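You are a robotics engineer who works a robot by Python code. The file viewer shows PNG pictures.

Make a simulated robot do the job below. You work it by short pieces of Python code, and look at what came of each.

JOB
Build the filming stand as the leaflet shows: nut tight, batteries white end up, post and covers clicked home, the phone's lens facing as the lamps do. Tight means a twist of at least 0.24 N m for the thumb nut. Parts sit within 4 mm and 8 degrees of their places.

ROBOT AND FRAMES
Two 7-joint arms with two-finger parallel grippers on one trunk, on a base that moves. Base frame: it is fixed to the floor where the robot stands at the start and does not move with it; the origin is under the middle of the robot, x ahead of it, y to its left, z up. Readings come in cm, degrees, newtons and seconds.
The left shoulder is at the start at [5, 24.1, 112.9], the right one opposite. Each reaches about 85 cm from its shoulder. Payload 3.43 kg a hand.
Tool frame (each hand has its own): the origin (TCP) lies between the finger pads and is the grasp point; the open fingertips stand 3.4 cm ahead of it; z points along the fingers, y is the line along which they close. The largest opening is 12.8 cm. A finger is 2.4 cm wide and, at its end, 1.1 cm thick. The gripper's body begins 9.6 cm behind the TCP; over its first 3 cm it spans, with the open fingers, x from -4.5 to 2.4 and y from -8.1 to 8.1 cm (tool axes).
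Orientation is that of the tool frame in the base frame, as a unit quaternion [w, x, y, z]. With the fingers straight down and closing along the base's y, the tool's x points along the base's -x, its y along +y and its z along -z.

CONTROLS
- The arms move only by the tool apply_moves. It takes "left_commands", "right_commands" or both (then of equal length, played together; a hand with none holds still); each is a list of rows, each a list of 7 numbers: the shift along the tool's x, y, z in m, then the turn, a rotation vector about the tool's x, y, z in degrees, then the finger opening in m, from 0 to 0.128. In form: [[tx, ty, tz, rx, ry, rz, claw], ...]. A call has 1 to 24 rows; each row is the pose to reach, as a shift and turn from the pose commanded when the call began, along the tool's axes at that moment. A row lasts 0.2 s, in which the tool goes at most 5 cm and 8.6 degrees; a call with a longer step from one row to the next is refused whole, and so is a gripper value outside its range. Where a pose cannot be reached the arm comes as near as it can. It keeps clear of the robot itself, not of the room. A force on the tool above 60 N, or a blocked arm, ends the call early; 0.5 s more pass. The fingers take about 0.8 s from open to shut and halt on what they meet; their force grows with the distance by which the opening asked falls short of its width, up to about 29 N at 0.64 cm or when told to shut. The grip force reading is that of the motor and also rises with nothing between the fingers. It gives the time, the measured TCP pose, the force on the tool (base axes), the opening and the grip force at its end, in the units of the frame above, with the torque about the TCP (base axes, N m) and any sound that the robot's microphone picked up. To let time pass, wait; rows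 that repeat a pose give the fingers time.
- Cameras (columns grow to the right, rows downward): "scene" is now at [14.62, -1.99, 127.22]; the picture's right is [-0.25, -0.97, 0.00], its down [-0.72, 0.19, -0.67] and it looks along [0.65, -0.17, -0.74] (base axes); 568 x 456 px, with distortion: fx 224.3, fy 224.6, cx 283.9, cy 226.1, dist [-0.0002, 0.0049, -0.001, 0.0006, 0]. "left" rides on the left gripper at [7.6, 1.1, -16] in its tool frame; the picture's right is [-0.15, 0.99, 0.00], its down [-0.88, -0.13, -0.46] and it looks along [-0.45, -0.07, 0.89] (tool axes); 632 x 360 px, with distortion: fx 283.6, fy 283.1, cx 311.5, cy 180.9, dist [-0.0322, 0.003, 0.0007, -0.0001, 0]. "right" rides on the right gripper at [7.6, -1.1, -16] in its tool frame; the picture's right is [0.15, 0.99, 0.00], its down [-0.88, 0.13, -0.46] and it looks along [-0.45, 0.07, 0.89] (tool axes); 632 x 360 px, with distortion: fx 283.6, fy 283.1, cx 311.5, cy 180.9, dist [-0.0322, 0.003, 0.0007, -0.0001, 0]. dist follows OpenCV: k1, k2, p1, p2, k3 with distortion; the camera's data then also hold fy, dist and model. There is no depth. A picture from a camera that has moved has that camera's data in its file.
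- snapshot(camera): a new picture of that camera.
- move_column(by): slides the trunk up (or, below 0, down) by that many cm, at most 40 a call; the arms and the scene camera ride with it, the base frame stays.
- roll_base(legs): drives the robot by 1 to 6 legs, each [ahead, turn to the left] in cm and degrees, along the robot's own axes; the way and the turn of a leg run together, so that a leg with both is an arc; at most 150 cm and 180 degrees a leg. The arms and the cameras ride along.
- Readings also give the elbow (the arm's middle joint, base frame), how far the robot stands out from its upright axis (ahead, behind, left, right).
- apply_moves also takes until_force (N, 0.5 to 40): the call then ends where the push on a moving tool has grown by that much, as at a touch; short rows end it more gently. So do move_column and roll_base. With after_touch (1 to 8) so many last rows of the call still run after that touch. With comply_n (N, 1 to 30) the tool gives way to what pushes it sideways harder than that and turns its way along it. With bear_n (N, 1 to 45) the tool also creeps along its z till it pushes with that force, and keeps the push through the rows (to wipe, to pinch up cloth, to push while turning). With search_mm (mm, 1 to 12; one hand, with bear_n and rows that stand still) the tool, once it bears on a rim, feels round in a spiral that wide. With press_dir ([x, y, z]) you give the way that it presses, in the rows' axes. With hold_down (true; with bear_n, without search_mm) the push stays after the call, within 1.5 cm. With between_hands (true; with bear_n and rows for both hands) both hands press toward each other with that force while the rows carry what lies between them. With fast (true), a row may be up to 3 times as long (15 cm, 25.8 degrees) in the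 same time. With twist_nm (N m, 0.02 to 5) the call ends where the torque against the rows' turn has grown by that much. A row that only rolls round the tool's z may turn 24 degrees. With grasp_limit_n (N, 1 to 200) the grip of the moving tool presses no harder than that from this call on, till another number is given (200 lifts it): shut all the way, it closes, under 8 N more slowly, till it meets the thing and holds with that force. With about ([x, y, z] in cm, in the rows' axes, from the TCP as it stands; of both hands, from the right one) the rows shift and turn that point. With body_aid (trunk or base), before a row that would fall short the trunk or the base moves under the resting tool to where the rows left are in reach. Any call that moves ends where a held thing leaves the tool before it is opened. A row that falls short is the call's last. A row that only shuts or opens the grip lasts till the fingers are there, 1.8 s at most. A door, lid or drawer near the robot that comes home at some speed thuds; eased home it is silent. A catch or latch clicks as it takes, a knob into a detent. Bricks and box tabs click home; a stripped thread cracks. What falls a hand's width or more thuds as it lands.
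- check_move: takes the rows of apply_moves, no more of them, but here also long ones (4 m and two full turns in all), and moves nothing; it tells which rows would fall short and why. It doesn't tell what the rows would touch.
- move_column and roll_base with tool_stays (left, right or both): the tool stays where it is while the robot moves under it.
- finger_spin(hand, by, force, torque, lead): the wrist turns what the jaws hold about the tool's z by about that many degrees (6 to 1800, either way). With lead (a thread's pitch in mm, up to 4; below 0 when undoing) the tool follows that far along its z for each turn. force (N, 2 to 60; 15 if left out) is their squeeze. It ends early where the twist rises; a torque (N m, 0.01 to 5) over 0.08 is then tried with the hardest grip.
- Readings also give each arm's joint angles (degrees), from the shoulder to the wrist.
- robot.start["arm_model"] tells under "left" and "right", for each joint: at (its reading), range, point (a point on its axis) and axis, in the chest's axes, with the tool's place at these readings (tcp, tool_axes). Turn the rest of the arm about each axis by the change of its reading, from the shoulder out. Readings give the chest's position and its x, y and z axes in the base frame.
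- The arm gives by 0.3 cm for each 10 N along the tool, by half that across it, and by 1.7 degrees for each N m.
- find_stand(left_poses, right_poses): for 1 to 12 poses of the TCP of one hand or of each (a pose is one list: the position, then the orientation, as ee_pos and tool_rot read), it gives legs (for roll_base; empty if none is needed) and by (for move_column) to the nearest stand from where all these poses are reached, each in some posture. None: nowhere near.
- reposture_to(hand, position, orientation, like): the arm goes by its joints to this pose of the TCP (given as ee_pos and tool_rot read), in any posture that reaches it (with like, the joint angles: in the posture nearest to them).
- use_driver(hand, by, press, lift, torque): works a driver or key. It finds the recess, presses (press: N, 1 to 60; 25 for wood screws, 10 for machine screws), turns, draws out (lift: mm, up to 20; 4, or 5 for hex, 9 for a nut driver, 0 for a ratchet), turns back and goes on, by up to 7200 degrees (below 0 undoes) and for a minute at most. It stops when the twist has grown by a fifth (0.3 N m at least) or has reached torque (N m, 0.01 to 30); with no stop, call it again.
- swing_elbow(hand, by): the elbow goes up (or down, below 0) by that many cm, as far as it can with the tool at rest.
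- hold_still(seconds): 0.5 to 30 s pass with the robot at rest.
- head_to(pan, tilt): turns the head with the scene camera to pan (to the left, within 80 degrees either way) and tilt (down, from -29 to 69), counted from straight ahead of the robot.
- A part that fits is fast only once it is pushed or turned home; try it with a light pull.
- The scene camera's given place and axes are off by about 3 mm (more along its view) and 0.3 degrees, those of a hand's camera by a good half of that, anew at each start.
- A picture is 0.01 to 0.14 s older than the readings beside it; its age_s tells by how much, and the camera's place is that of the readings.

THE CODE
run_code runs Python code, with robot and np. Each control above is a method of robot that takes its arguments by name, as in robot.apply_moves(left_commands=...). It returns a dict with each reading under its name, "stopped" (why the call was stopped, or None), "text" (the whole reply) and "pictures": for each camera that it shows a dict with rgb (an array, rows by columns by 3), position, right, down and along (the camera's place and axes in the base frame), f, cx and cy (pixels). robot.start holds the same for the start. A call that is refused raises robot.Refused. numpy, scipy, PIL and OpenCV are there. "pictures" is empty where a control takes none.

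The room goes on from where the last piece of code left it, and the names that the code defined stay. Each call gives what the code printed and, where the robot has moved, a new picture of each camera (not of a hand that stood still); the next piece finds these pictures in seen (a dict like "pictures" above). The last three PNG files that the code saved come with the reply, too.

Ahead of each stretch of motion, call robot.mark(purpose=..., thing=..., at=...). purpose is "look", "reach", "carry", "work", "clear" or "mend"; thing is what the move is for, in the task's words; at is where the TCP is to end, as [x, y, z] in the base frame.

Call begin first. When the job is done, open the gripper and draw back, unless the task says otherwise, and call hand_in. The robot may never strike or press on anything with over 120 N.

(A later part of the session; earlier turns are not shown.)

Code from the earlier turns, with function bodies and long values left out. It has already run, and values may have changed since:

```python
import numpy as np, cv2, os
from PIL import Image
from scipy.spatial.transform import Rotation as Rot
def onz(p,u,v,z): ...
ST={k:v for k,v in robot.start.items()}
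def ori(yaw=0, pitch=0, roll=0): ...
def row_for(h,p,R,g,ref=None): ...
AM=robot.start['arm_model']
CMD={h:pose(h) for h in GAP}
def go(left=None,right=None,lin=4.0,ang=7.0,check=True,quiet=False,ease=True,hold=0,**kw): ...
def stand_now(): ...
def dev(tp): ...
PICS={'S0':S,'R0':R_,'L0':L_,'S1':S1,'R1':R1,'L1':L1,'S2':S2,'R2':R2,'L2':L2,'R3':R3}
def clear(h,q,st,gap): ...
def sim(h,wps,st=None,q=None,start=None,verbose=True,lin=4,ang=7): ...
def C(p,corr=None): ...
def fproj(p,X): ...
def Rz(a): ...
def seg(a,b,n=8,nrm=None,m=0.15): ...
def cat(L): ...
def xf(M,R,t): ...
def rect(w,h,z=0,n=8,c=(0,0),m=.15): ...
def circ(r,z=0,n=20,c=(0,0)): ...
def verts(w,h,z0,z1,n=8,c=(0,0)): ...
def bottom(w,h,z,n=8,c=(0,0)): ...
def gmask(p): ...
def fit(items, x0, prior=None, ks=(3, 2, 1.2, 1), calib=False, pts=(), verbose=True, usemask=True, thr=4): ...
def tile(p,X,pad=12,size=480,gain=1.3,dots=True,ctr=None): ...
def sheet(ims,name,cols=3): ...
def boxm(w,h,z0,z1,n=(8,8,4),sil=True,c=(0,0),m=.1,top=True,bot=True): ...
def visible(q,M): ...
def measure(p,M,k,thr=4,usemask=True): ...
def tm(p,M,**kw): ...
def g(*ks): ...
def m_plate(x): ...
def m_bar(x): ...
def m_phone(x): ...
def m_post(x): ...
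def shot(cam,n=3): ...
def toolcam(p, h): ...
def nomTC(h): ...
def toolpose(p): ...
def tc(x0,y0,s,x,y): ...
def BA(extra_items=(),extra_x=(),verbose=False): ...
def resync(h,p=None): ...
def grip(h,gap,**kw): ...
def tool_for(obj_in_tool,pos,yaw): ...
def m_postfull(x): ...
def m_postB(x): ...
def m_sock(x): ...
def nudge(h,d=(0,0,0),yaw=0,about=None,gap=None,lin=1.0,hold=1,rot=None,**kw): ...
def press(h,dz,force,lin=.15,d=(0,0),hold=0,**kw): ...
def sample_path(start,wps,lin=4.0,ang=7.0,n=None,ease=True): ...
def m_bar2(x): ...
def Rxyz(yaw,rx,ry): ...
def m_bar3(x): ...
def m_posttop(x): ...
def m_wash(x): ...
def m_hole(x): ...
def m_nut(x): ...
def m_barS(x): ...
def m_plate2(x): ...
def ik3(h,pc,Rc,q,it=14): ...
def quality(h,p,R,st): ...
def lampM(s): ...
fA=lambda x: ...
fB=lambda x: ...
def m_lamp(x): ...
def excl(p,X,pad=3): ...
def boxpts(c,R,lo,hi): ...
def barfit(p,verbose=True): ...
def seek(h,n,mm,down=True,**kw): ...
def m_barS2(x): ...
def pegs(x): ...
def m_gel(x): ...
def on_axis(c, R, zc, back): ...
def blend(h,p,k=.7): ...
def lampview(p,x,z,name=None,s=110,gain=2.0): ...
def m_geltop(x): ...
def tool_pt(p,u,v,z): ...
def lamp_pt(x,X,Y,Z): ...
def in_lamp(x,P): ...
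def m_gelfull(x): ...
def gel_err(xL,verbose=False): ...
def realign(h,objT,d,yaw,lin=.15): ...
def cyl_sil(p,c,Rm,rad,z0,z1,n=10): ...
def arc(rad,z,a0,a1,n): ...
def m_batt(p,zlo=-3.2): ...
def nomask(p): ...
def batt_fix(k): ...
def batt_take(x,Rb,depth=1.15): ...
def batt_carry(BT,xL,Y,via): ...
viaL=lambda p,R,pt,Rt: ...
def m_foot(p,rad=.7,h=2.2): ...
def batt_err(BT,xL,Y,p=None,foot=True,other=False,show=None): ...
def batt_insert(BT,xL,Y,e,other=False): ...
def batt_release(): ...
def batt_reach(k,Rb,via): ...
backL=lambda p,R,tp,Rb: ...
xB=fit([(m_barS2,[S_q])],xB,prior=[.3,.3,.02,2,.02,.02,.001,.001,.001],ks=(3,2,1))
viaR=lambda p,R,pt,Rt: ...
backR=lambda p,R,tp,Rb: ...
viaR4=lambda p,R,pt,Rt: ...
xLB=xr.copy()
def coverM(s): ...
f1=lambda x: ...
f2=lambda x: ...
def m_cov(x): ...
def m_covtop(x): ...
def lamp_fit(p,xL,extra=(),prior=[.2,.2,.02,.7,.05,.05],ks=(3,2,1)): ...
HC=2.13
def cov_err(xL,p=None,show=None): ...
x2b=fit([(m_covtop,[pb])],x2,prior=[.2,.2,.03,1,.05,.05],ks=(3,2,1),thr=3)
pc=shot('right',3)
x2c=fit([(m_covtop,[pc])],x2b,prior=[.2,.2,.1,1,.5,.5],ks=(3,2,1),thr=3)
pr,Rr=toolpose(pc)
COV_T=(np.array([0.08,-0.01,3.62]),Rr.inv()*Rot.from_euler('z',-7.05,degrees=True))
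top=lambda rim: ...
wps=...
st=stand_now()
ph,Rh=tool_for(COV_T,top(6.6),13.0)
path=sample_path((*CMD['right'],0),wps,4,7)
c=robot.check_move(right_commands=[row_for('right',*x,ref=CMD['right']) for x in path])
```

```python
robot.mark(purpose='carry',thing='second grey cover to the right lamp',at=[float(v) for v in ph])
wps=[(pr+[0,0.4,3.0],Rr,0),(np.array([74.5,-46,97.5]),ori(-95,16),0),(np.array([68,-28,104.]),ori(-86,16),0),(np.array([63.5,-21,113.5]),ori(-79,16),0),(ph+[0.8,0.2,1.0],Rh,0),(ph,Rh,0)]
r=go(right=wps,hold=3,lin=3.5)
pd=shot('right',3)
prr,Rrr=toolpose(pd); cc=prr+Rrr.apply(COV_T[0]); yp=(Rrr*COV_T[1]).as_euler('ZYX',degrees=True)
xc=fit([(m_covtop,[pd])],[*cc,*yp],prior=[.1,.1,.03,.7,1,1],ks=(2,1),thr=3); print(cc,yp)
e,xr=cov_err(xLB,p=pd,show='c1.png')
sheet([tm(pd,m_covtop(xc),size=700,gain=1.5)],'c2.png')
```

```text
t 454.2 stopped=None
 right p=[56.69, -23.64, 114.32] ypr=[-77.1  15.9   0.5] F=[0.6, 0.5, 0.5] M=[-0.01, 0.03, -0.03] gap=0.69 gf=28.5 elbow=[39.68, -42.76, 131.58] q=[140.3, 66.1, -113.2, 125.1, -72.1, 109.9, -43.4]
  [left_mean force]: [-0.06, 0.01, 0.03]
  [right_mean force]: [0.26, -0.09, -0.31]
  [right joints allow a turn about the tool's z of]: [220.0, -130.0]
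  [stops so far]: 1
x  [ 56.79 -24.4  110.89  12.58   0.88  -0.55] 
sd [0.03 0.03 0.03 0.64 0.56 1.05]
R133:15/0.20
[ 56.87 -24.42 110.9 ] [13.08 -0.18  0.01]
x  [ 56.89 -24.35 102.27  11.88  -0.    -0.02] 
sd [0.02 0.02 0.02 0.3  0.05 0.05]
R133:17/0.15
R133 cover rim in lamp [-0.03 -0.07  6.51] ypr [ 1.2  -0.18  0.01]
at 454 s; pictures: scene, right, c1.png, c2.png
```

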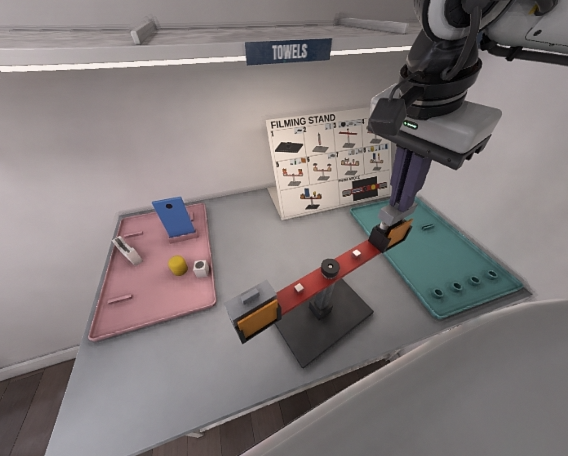

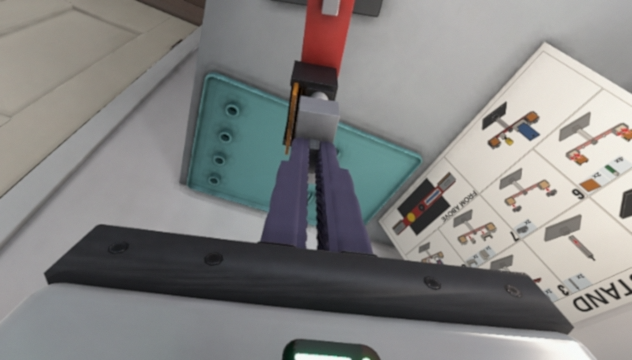

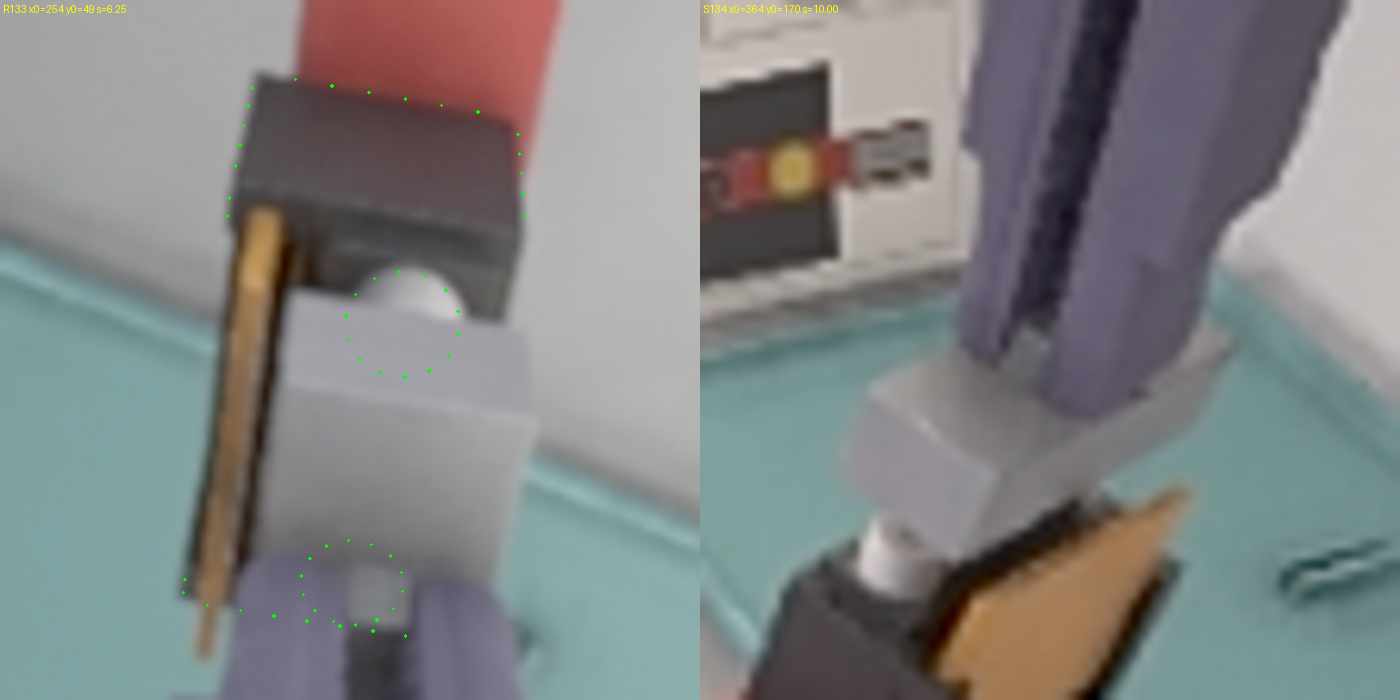

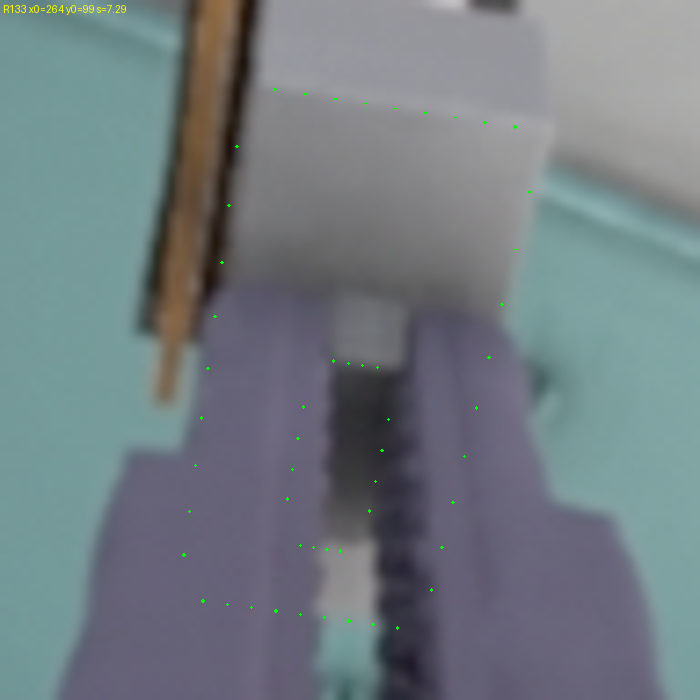

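```python
d=Rz(xr[3])@np.array([0.02,0.05,-1.55])
r=realign('right',COV_T,d,12.0,lin=.35)
e,xr=cov_err(xLB,show='c1.png')
```

```text
x  [ 56.93 -24.26 102.27  11.9   -0.    -0.02] 
sd [0.02 0.02 0.02 0.29 0.05 0.05]
R135:18/0.31
R135 cover rim in lamp [-0.17 -0.04  5.04] ypr [ 0.14 -0.24  0.1 ]
at 456 s; pictures: scene, right, c1.png
```

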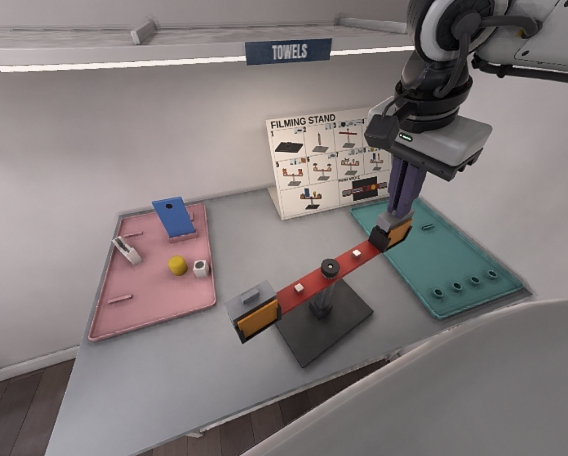

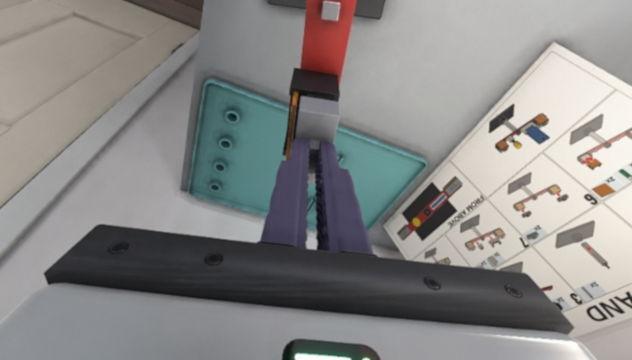

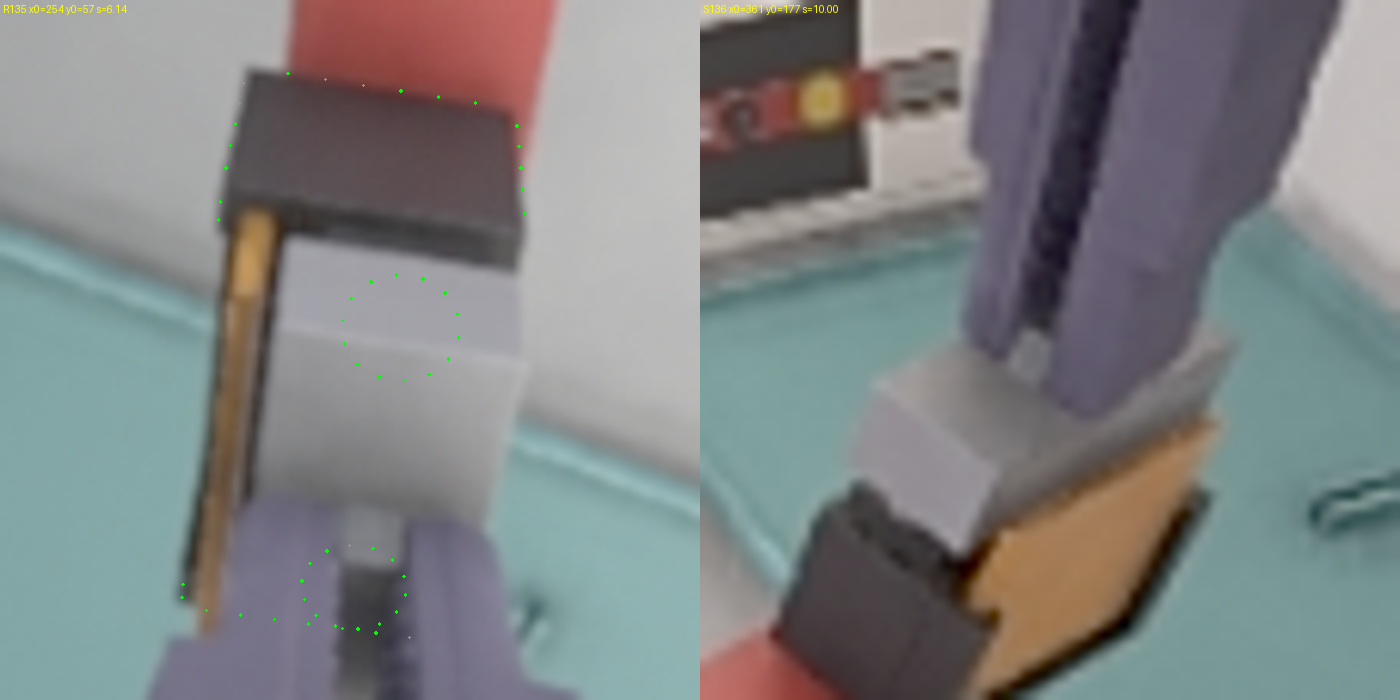

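```python
d=Rz(xr[3])@np.array([0.12,0.02,-0.35])
r=nudge('right',d,lin=.12,hold=3,quiet=True)
e,xr=cov_err(xLB)
```

```text
x  [ 56.98 -24.29 102.27  11.8   -0.    -0.01] 
sd [0.02 0.02 0.02 0.33 0.05 0.05]
R137:16/0.18
R137 cover rim in lamp [ 0.02 -0.08  4.69] ypr [ 0.27 -0.25  0.19]
at 458 s; pictures: scene, right
```

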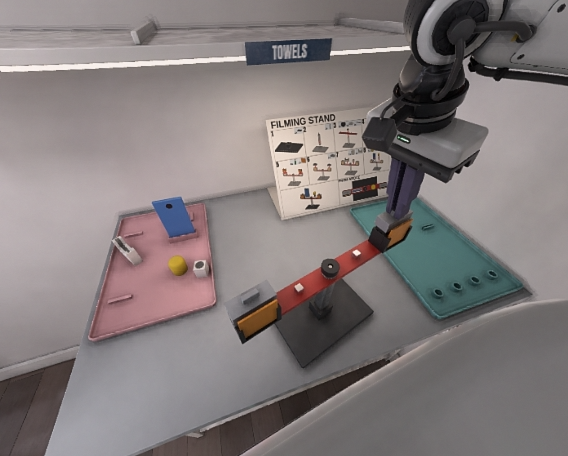

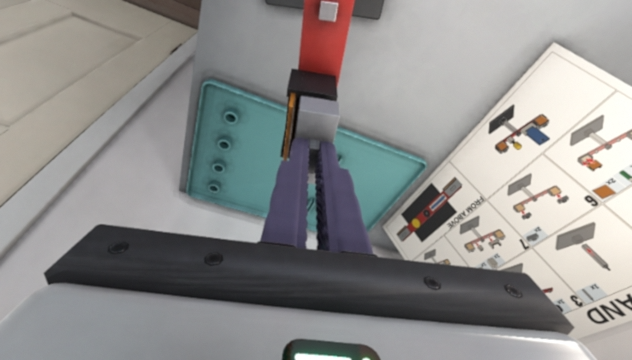

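```python
robot.mark(purpose='work',thing='press the grey cover home on the right lamp',at=[56.8,-23.4,111.8])
r=press('right',-1.35,9,lin=.1,hold=1,d=(Rz(xr[3])@[-0.01,0.04,0])[:2])
print(r.get('heard'))
e,xr=cov_err(xLB,show='c1.png')
```

```text
t 460.8 stopped=stopped in row 13 (right hand): the force on the tool changed by as much as was asked; the commanded pose now lies on the row's line, as far along as the tool got
 right p=[56.76, -23.51, 111.9] ypr=[-78.1  16.    0.1] F=[-0.6, -0.9, 1.3] M=[0.0, 0.01, -0.01] gap=0.69 gf=29.7 elbow=[40.34, -42.93, 130.71] q=[137.0, 67.0, -114.2, 127.3, -75.1, 107.5, -41.2]
  [right joints allow a turn about the tool's z of]: [210.0, -130.0]
  [heard]: snap
  [stops so far]: 1
  [stopped in row 13 (right hand)]: the force on the tool changed by as much as was asked; the commanded pose now lies on the row's line, as far along as the tool got
snap
x  [ 56.89 -24.07 102.26  11.82  -0.    -0.01] 
sd [0.02 0.02 0.02 0.32 0.05 0.05]
R138:17/0.24
R138 cover rim in lamp [-0.03 -0.09  3.79] ypr [0.25 0.01 0.02]
at 461 s; pictures: scene, right, c1.png
```

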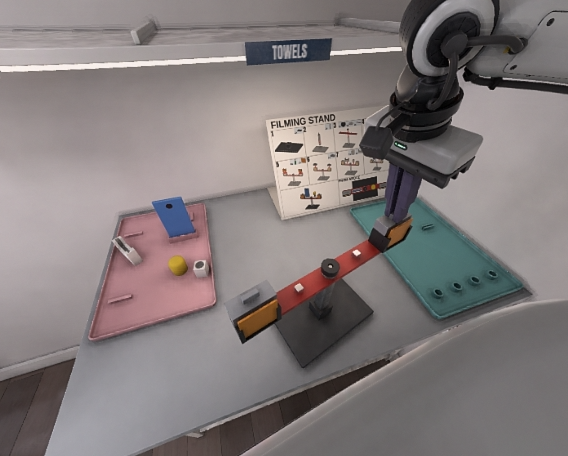

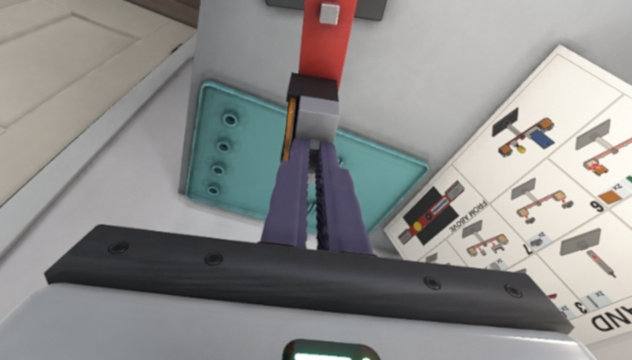

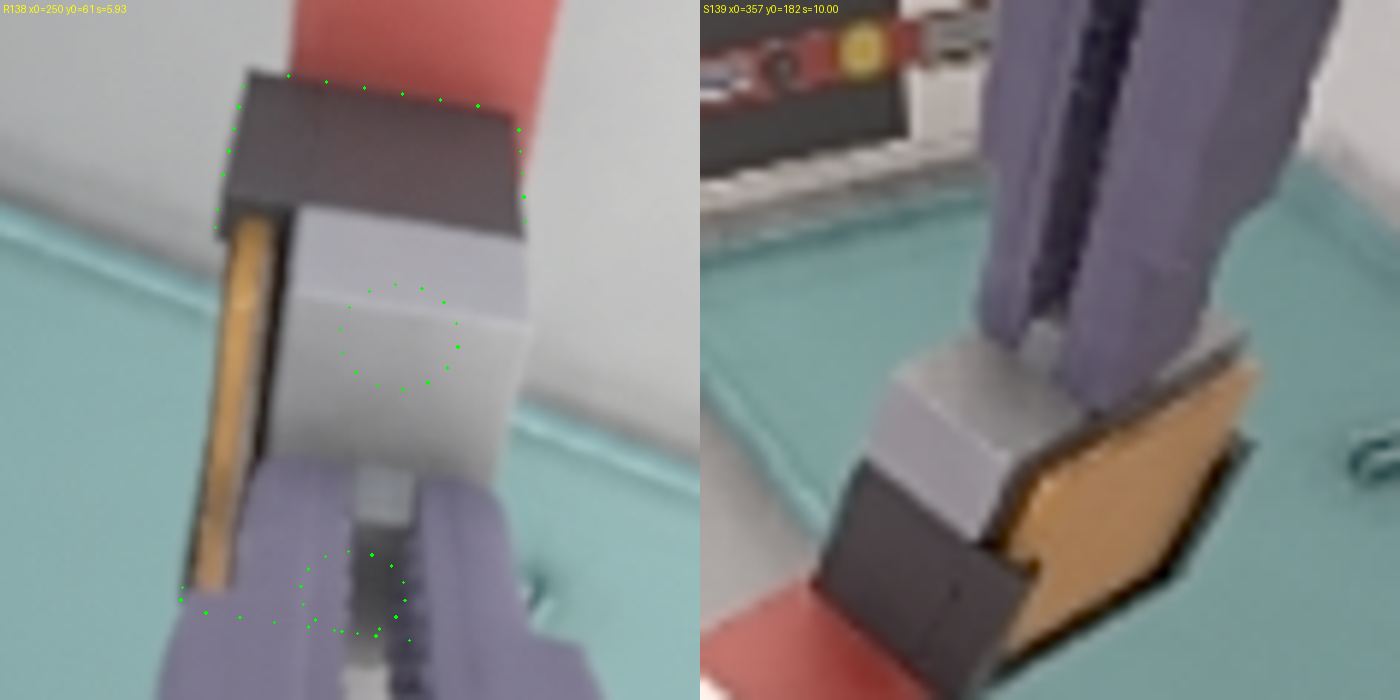

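```python
robot.mark(purpose='work',thing='light pull on the right cover',at=[56.8,-23.5,112.1])
r=press('right',0.2,4,lin=.07,hold=2)
e,xr=cov_err(xLB)
print(xB)
```

```text
t 461.9 stopped=None
 right p=[56.77, -23.52, 111.9] ypr=[-78.1  16.    0.1] F=[-1.4, 0.5, -1.4] M=[0.01, 0.04, 0.0] gap=0.69 gf=29.4 elbow=[40.34, -42.93, 130.71] q=[137.1, 66.9, -114.1, 127.3, -74.9, 107.6, -41.2]
  [left_mean force]: [0.38, -0.05, -0.22]
  [right_mean force]: [-0.86, -0.01, -1.83]
  [right joints allow a turn about the tool's z of]: [210.0, -130.0]
  [stops so far]: 1
x  [ 56.93 -24.43 102.27  11.82  -0.    -0.01] 
sd [0.02 0.02 0.02 0.33 0.05 0.05]
R140:17/0.17
R140 cover rim in lamp [-0.03 -0.01  3.99] ypr [ 0.23 -0.03 -0.17]
[ 53.52  -9.94 102.22  13.26  -0.     0.     6.62  14.84   1.19]
at 462 s; pictures: scene
```

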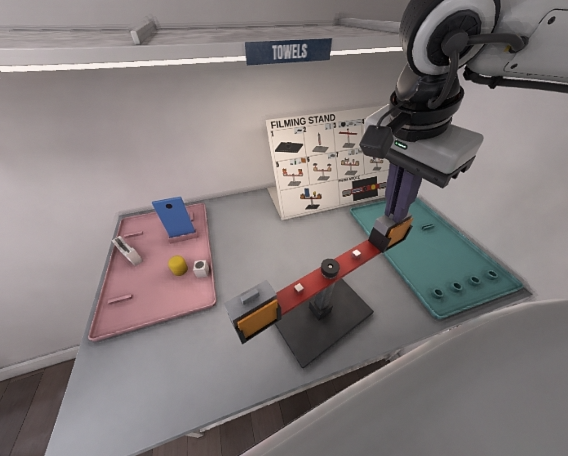

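```python
xLB=xr.copy()
items={'cradle':[85.2,31.9,89],'clip':[73.1,14,88.5],'foam':[76.2,19.4,89],'mic':[91.5,20.5,92],'phone':[87.6,18,95]}
for k,P in items.items():
    L=[]
    for n,p in PICS.items():
        c=C(p); v=np.array(P)-np.array(c['position']); 
        if v@np.array(c['along'])<5: continue
        uv=fproj(c,[P])[0]; H,W=p['rgb'].shape[:2]
        if 15<uv[0]<W-15 and 10<uv[1]<(H-10 if p['cam']=='scene' else 235): L.append((round(float(np.linalg.norm(v))),n))
    print(k,sorted(L)[:25])
print(ST['left_joint angles'],AM['left']['rng'])
```

```text
cradle [(22, 'L21'), (26, 'L19'), (26, 'L30'), (27, 'L29'), (28, 'L22'), (29, 'L31'), (42, 'L5'), (53, 'L56'), (54, 'L1'), (67, 'L17'), (67, 'L18'), (68, 'L14'), (68, 'L16'), (74, 'S115'), (74, 'S119'), (74, 'S121'), (74, 'S123'), (74, 'S126'), (74, 'S130'), (74, 'S134'), (74, 'S136'), (74, 'S139'), (75, 'S103'), (75, 'S55'), (75, 'S60')]
clip [(18, 'L30'), (20, 'L29'), (22, 'L21'), (22, 'L31'), (28, 'L19'), (28, 'L22'), (46, 'L1'), (46, 'L42'), (47, 'R125'), (47, 'R127'), (47, 'R83'), (48, 'L17'), (48, 'L18'), (48, 'L32'), (48, 'L33'), (48, 'L34'), (48, 'L35'), (48, 'L36'), (48, 'L37'), (48, 'L38'), (48, 'L39'), (48, 'L40'), (48, 'L41'), (48, 'R120'), (48, 'R122')]
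foam [(17, 'L30'), (19, 'L21'), (20, 'L29'), (22, 'L31'), (25, 'L19'), (26, 'L22'), (46, 'L56'), (47, 'L1'), (49, 'R122'), (49, 'R124'), (49, 'R125'), (49, 'R127'), (49, 'R83'), (50, 'L42'), (50, 'R120'), (51, 'R118'), (52, 'L32'), (52, 'L33'), (52, 'L34'), (52, 'L35'), (52, 'L36'), (52, 'L37'), (52, 'L38'), (52, 'L39'), (52, 'L40')]
mic [(18, 'L12'), (19, 'L44'), (21, 'L13'), (21, 'L43'), (23, 'L45'), (27, 'L11'), (36, 'L5'), (57, 'L1'), (65, 'L14'), (65, 'L16'), (73, 'S115'), (73, 'S119'), (73, 'S121'), (73, 'S123'), (73, 'S126'), (73, 'S130'), (73, 'S134'), (73, 'S136'), (74, 'S103'), (74, 'S139'), (74, 'S60'), (74, 'S63'), (74, 'S66'), (74, 'S69'), (74, 'S75')]
phone [(14, 'L12'), (22, 'L11'), (31, 'L5'), (53, 'L1'), (60, 'L14'), (60, 'L16'), (68, 'S115'), (68, 'S119'), (68, 'S121'), (68, 'S123'), (68, 'S126'), (68, 'S130'), (68, 'S134'), (68, 'S136'), (68, 'S139'), (69, 'S103'), (69, 'S55'), (69, 'S60'), (69, 'S63'), (69, 'S66'), (69, 'S69'), (69, 'S75'), (69, 'S78'), (69, 'S80'), (69, 'S84')]
[96.5, 84.0, -73.7, 131.5, -73.9, 106.3, -50.8] [[ -66.  170.]
 [ -23.  147.]
 [-147.  147.]
 [   2.  144.]
 [-164.  164.]
 [-115.  115.]
 [-172.  172.]]
at 462 s; pictures: none, as the robot has not moved
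```

```python
def bx(P,h): return np.array(P)+np.array([[a,b,c] for a in(-1,1) for b in (-1,1) for c in (-1,1)])*h
sheet([tile(PICS[n],bx(items['cradle'],[4,3.5,3]),pad=4,size=500,dots=False,gain=1.0) for n in ['L21','L19','L30','L29','L22','L5']],'a.png')
sheet([tile(PICS[n],bx([74.6,16.7,88.5],[3.5,4.5,2.5]),pad=4,size=500,dots=False,gain=1.0) for n in ['L21','L19','L30','L29','L22','L31']],'b.png')
sheet([tile(PICS[n],bx([90,19.5,93],[3.5,4.5,7]),pad=4,size=500,dots=False,gain=1.3) for n in ['L12','L44','L13','L43','L45','L11']],'c.png')
```

```text
at 462 s; pictures: a.png, b.png, c.png
```

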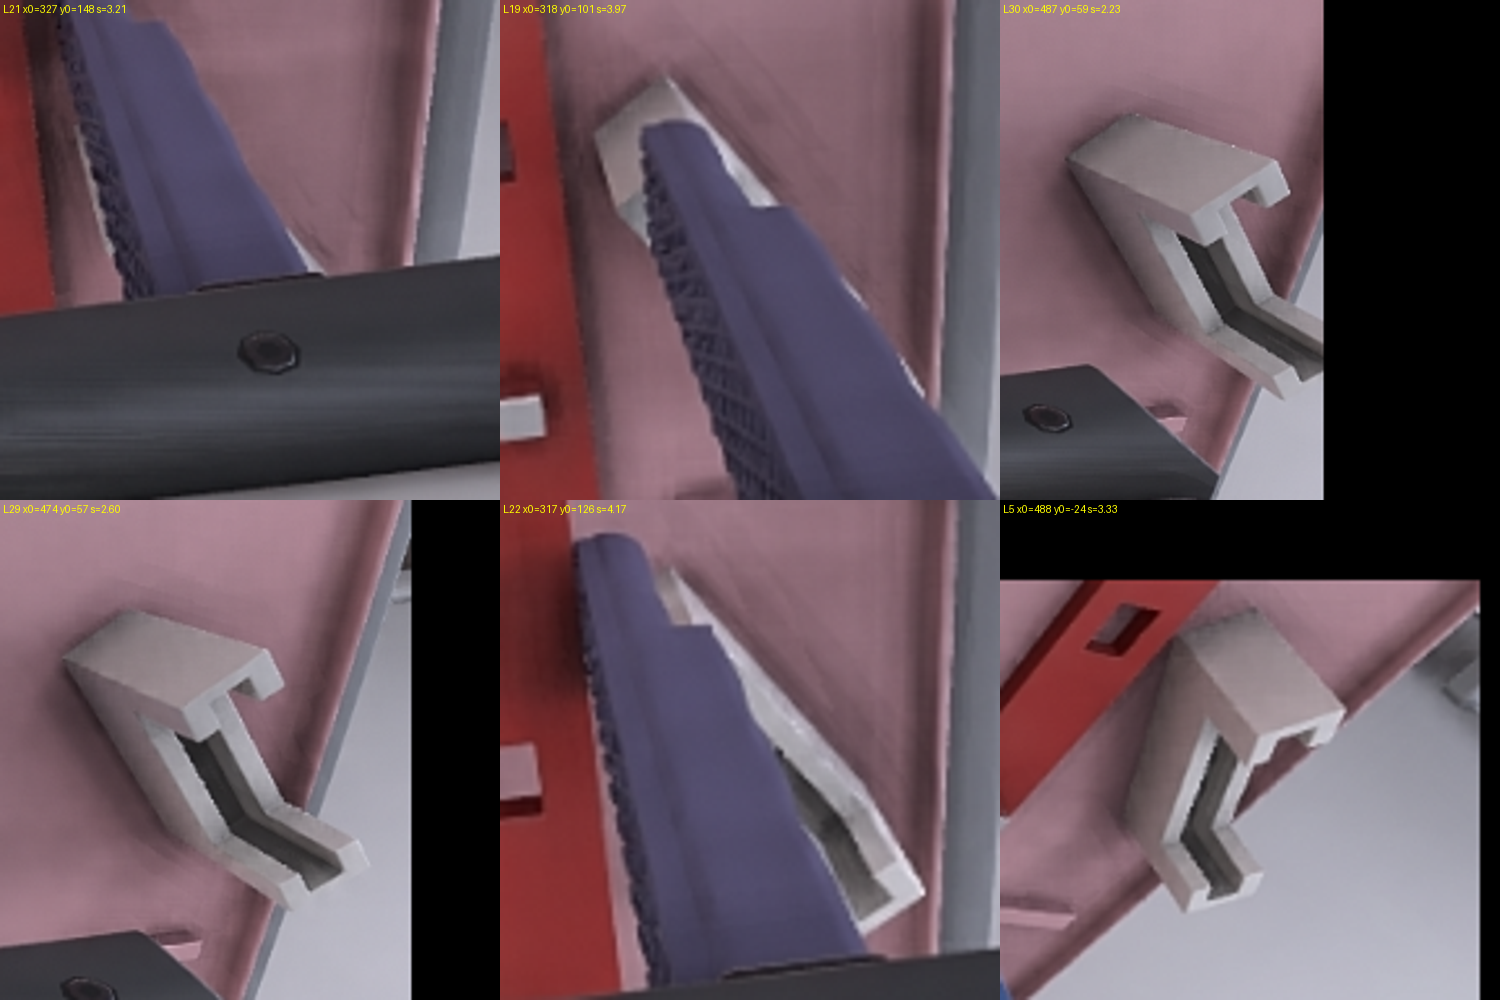

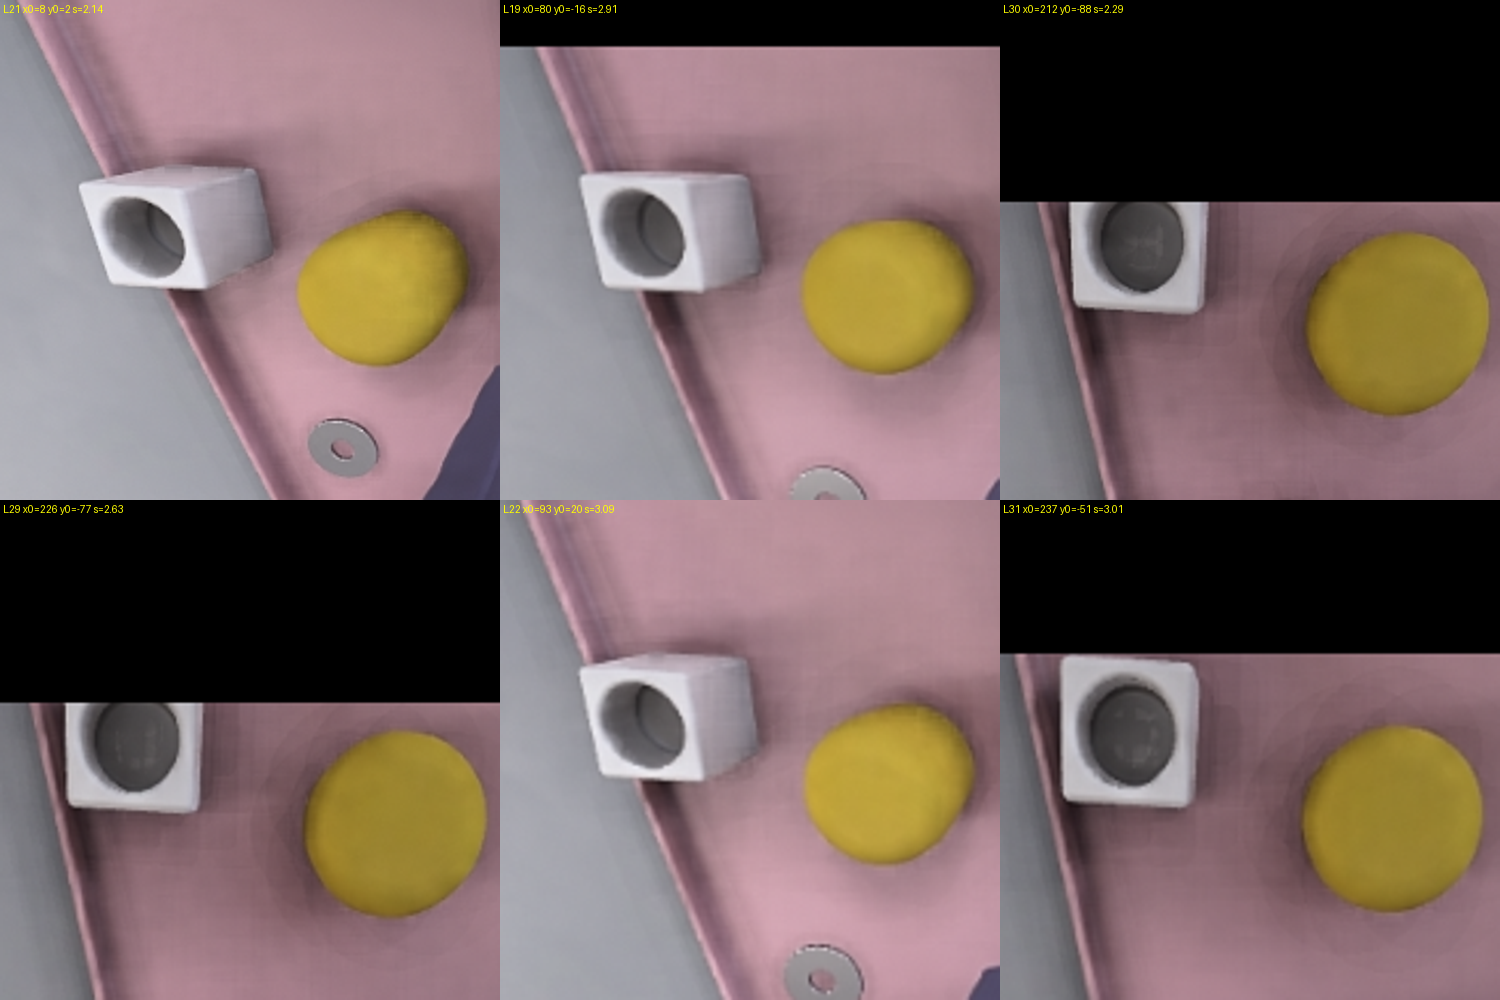

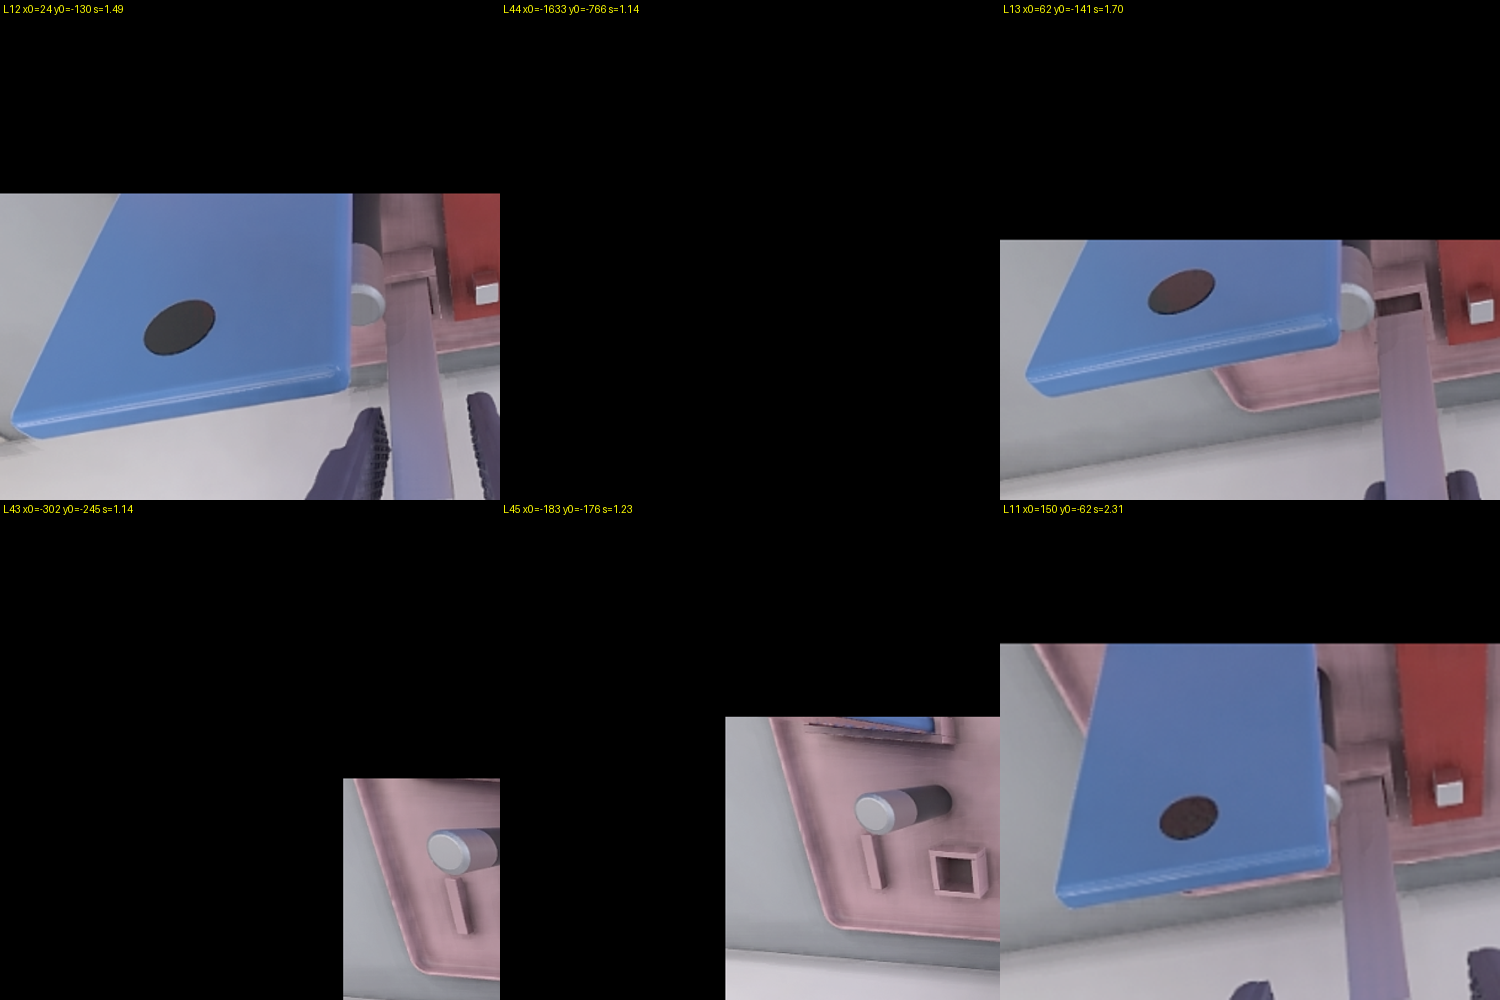

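```python
L29,L30,L5,L21,L19,L22,L31=[PICS[n] for n in ('L29','L30','L5','L21','L19','L22','L31')]
def px(x0,y0,s,ox,oy): return lambda u,v:(x0+(u-ox)/s-.5,y0+(v-oy)/s-.5)
a29=px(474,57,2.60,0,500); a30=px(487,59,2.23,1000,0); a5=px(488,-24,3.33,1000,500)
# cradle frame: Y long axis, X thickness, z=0 bottom. shape: T,L,H,post len,notch h,slot w,slot L
def crM(S):
    T,L,H,pl,nh,sw,sl=S; Ls=[]
    for sy in (-1,1):
        ey=(0,sy,0); iy=(0,-sy,0)
        Ls.append(seg((-T/2,sy*L/2,H),(T/2,sy*L/2,H),5))
        Ls.append(seg((-T/2,sy*L/2,0),(T/2,sy*L/2,0),5,[ey,ey]))
        Ls.append(seg((-sw/2,sy*sl/2,H),(sw/2,sy*sl/2,H),2,m=.3))
        for sx in (-1,1):
            ex=(sx,0,0)
            Ls.append(seg((sx*T/2,sy*L/2,0),(sx*T/2,sy*L/2,H),7,[ex,ey]))
            Ls.append(seg((sx*T/2,sy*L/2,H),(sx*T/2,sy*(L/2-pl),H),2,m=.3))
            Ls.append(seg((sx*T/2,sy*(L/2-pl),nh+.3),(sx*T/2,sy*(L/2-pl),H),4,[ex,iy]))
            Ls.append(seg((sx*T/2,sy*(L/2-pl),H),(sx*sw/2,sy*(L/2-pl),H),2,m=.35))
    for sx in (-1,1):
        ex=(sx,0,0)
        Ls.append(seg((sx*T/2,-L/2,0),(sx*T/2,L/2,0),9,[ex,ex]))
        Ls.append(seg((sx*T/2,-L/2+pl,nh),(sx*T/2,L/2-pl,nh),7,m=.3))
        Ls.append(seg((sx*sw/2,-L/2+pl,nh),(sx*sw/2,L/2-pl,nh),7,m=.3))
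    return cat(Ls)
def m_crS(x): return xf(crM(x[4:11]),Rz(x[3]),x[:3])
def cpt(fx): return lambda x: np.array(x[:3])+Rz(x[3])@np.array(fx(*x[4:11]))
# yaw=-55: +Y along 35 deg (far end), +X along -55 deg (towards -y: left in the pictures)
P=lambda sx,sy,z: cpt(lambda T,L,H,pl,nh,sw,sl:(sx*T/2,sy*L/2,H*z))
Pi=lambda sx,sy: cpt(lambda T,L,H,pl,nh,sw,sl:(sx*T/2,sy*(L/2-pl),H))
Pn=lambda sx,sy: cpt(lambda T,L,H,pl,nh,sw,sl:(sx*T/2,sy*(L/2-pl),nh))
pts=[(P(1,-1,0),L29,*a29(64,658)),(P(-1,-1,0),L29,*a29(128,610)),(P(1,-1,1),L29,*a29(183,707)),(P(-1,-1,1),L29,*a29(268,648)),(P(1,1,1),L29,*a29(290,910)),(P(-1,1,1),L29,*a29(370,864)),
(Pi(1,-1),L29,*a29(195,741)),(Pi(-1,-1),L29,*a29(284,685)),(Pi(1,1),L29,*a29(276,884)),(Pi(-1,1),L29,*a29(356,838)),(Pn(1,-1),L29,*a29(136,712)),(Pn(1,1),L29,*a29(183,838)),
(P(1,-1,0),L30,*a30(1068,157)),(P(-1,-1,0),L30,*a30(1128,114)),(P(1,-1,1),L30,*a30(1190,215)),(P(-1,-1,1),L30,*a30(1275,160)),(P(1,1,1),L30,*a30(1283,399)),
(P(1,-1,1),L5,*a5(1255,738)),(P(-1,-1,1),L5,*a5(1343,708)),(P(1,1,1),L5,*a5(1188,912)),(P(-1,1,1),L5,*a5(1258,893))]
x0=[85.2,31.9,86.38,-55,2.1,8.2,5,1.1,2.4,.95,7.2]
xcr=fit([],x0,prior=[2,2,.03,10,.5,.7,.7,.5,.5,.05,.1],ks=(1,),pts=pts)
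xcr=fit([(m_crS,[L29,L30,L5])],xcr,prior=[1,1,.03,5,.3,.3,.3,.3,.3,.3,.3],ks=(2.5,1.5,1),thr=2.5,usemask=False)
sheet([tm(p,m_crS(xcr),size=600,gain=1.0) for p in (L29,L30,L5)],'a.png')
```

```text
x  [ 85.6   32.31  86.38 -57.19   2.15   7.98   4.94   1.18   2.38   0.95   7.2 ] 
sd [0.03 0.05 0.03 0.2  0.02 0.05 0.04 0.03 0.11 0.05 0.1 ]
ptL29:2/0.64 ptL29:2/1.12 ptL29:2/0.33 ptL29:2/0.25 ptL29:2/0.47 ptL29:2/0.32 ptL29:2/1.48 ptL29:2/0.39 ptL29:2/0.52 ptL29:2/0.52 ptL29:2/1.19 ptL29:2/7.05 ptL30:2/1.12 ptL30:2/0.18 ptL30:2/1.06 ptL30:2/1.07 ptL30:2/1.21 ptL5:2/1.84 ptL5:2/1.89 ptL5:2/1.23 ptL5:2/1.19
x  [ 85.69  32.46  86.16 -57.67   2.22   7.97   5.03   1.15   2.5    0.98   7.3 ] 
sd [0.03 0.04 0.05 0.12 0.01 0.03 0.03 0.02 0.03 0.02 0.06]
L29:103/0.71 L30:87/0.65 L5:102/0.60
at 462 s; pictures: a.png
```

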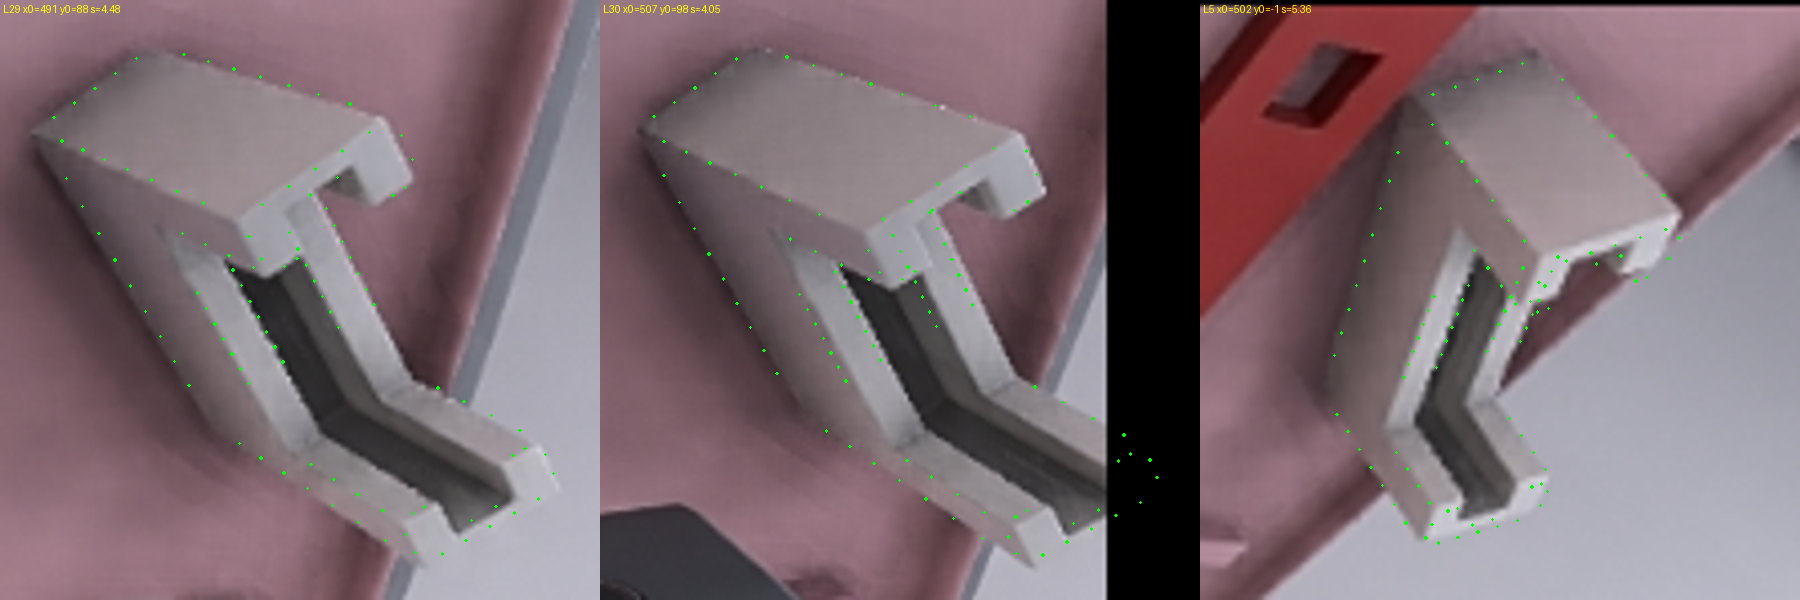

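```python
xcr=fit([(m_crS,[L29,L30])],[85.6,32.31,86.38,-57.19,2.15,7.98,4.94,1.18,2.45,.95,7.2],prior=[1,1,.01,5,.3,.3,.3,.3,.3,.3,.3],ks=(2.5,1.5,1),thr=2.5,usemask=False)
def m_clS(x): # x,y,z0,yaw,w,h,r
    return xf(cat([boxm(x[4],x[4],0,x[5],(6,6,5),m=.18),circ(x[6],x[5],16)]),Rz(x[3]),x[:3])
for yw in (-12,0,12,24):
    xcl=fit([(m_clS,[L21,L19,L22,L31,L30])],[73.12,13.95,86.38,yw,2.6,3.57,.95],prior=[1,1,.01,15,.3,.3,.3],ks=(5,3,2,1),thr=3,usemask=False)
```

```text
x  [ 85.63  32.31  86.38 -57.16   2.18   8.06   4.98   1.19   2.66   1.     7.34] 
sd [0.02 0.03 0.01 0.13 0.01 0.04 0.03 0.02 0.04 0.03 0.05]
L29:102/0.75 L30:91/0.61
x  [ 73.29  13.93  86.4  -12.07   2.74   3.65   1.06] 
sd [0.   0.01 0.02 0.4  0.01 0.03 0.01]
L21:48/0.96 L19:50/0.61 L22:49/0.90 L31:44/0.64 L30:30/0.75
x  [ 73.27  13.95  86.39 -10.51   2.74   3.65   1.06] 
sd [0.   0.01 0.01 0.35 0.01 0.02 0.01]
L21:40/0.78 L19:49/0.64 L22:47/0.80 L31:41/0.79 L30:30/0.65
x  [73.22 13.97 86.38 -3.71  2.77  3.62  1.05] 
sd [0.   0.01 0.01 0.36 0.01 0.02 0.01]
L21:34/0.76 L19:43/0.67 L22:46/0.59 L31:31/0.60 L30:28/0.60
x  [73.2  14.06 86.38 22.4   2.43  3.76  1.06] 
sd [0.01 0.01 0.01 0.53 0.01 0.02 0.01]
L21:31/0.79 L19:41/0.89 L22:39/0.59 L31:23/0.81 L30:23/0.81
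at 462 s; pictures: none, as the robot has not moved
```

```python
a31=px(237,-51,3.01,1000,500)
Q=np.array([onz(C(L31),*a31(*u),90.0) for u in [(1062,657),(1197,663),(1195,808),(1062,800)]]); print(Q, Q.mean(0))
for i in range(4):
    d=Q[(i+1)%4]-Q[i]; print(np.linalg.norm(d),np.degrees(np.arctan2(d[1],d[0])))
```

```text
[[71.68 12.9  90.  ]
 [72.27 15.63 90.  ]
 [75.   15.07 90.  ]
 [74.33 12.22 90.  ]] [73.32 13.96 90.  ]
2.7966543872743044 77.65226703558504
2.782683951315827 -11.609323861097185
2.934851698374883 -103.23551456440048
2.7388793697606144 165.51833365979746
at 462 s; pictures: none, as the robot has not moved
```

```python
xcl=fit([(m_clS,[L21,L19,L22,L31,L30])],[73.3,13.95,86.38,-12.6,2.8,3.62,1.03],prior=[1,1,.01,15,.3,.3,.3],ks=(2,1.5,1),thr=3,usemask=False)
sheet([tm(p,m_clS(xcl),size=450,gain=1.0) for p in (L21,L19,L22,L31,L30)]+[tm(PICS['R125'],m_clS(xcl),size=450,gain=1.0)],'a.png')
L43,L44,L45,L12,L13,L11=[PICS[n] for n in ('L43','L44','L45','L12','L13','L11')]
sheet([Image.fromarray(p['rgb']) for p in (L43,L44,L45,L12)],'b.png',cols=2)
```

```text
x  [ 73.29  13.92  86.39 -11.86   2.75   3.6    1.06] 
sd [0.   0.01 0.01 0.39 0.01 0.02 0.01]
L21:38/0.69 L19:50/0.51 L22:49/0.86 L31:44/0.64 L30:30/0.73
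at 462 s; pictures: a.png, b.png
```

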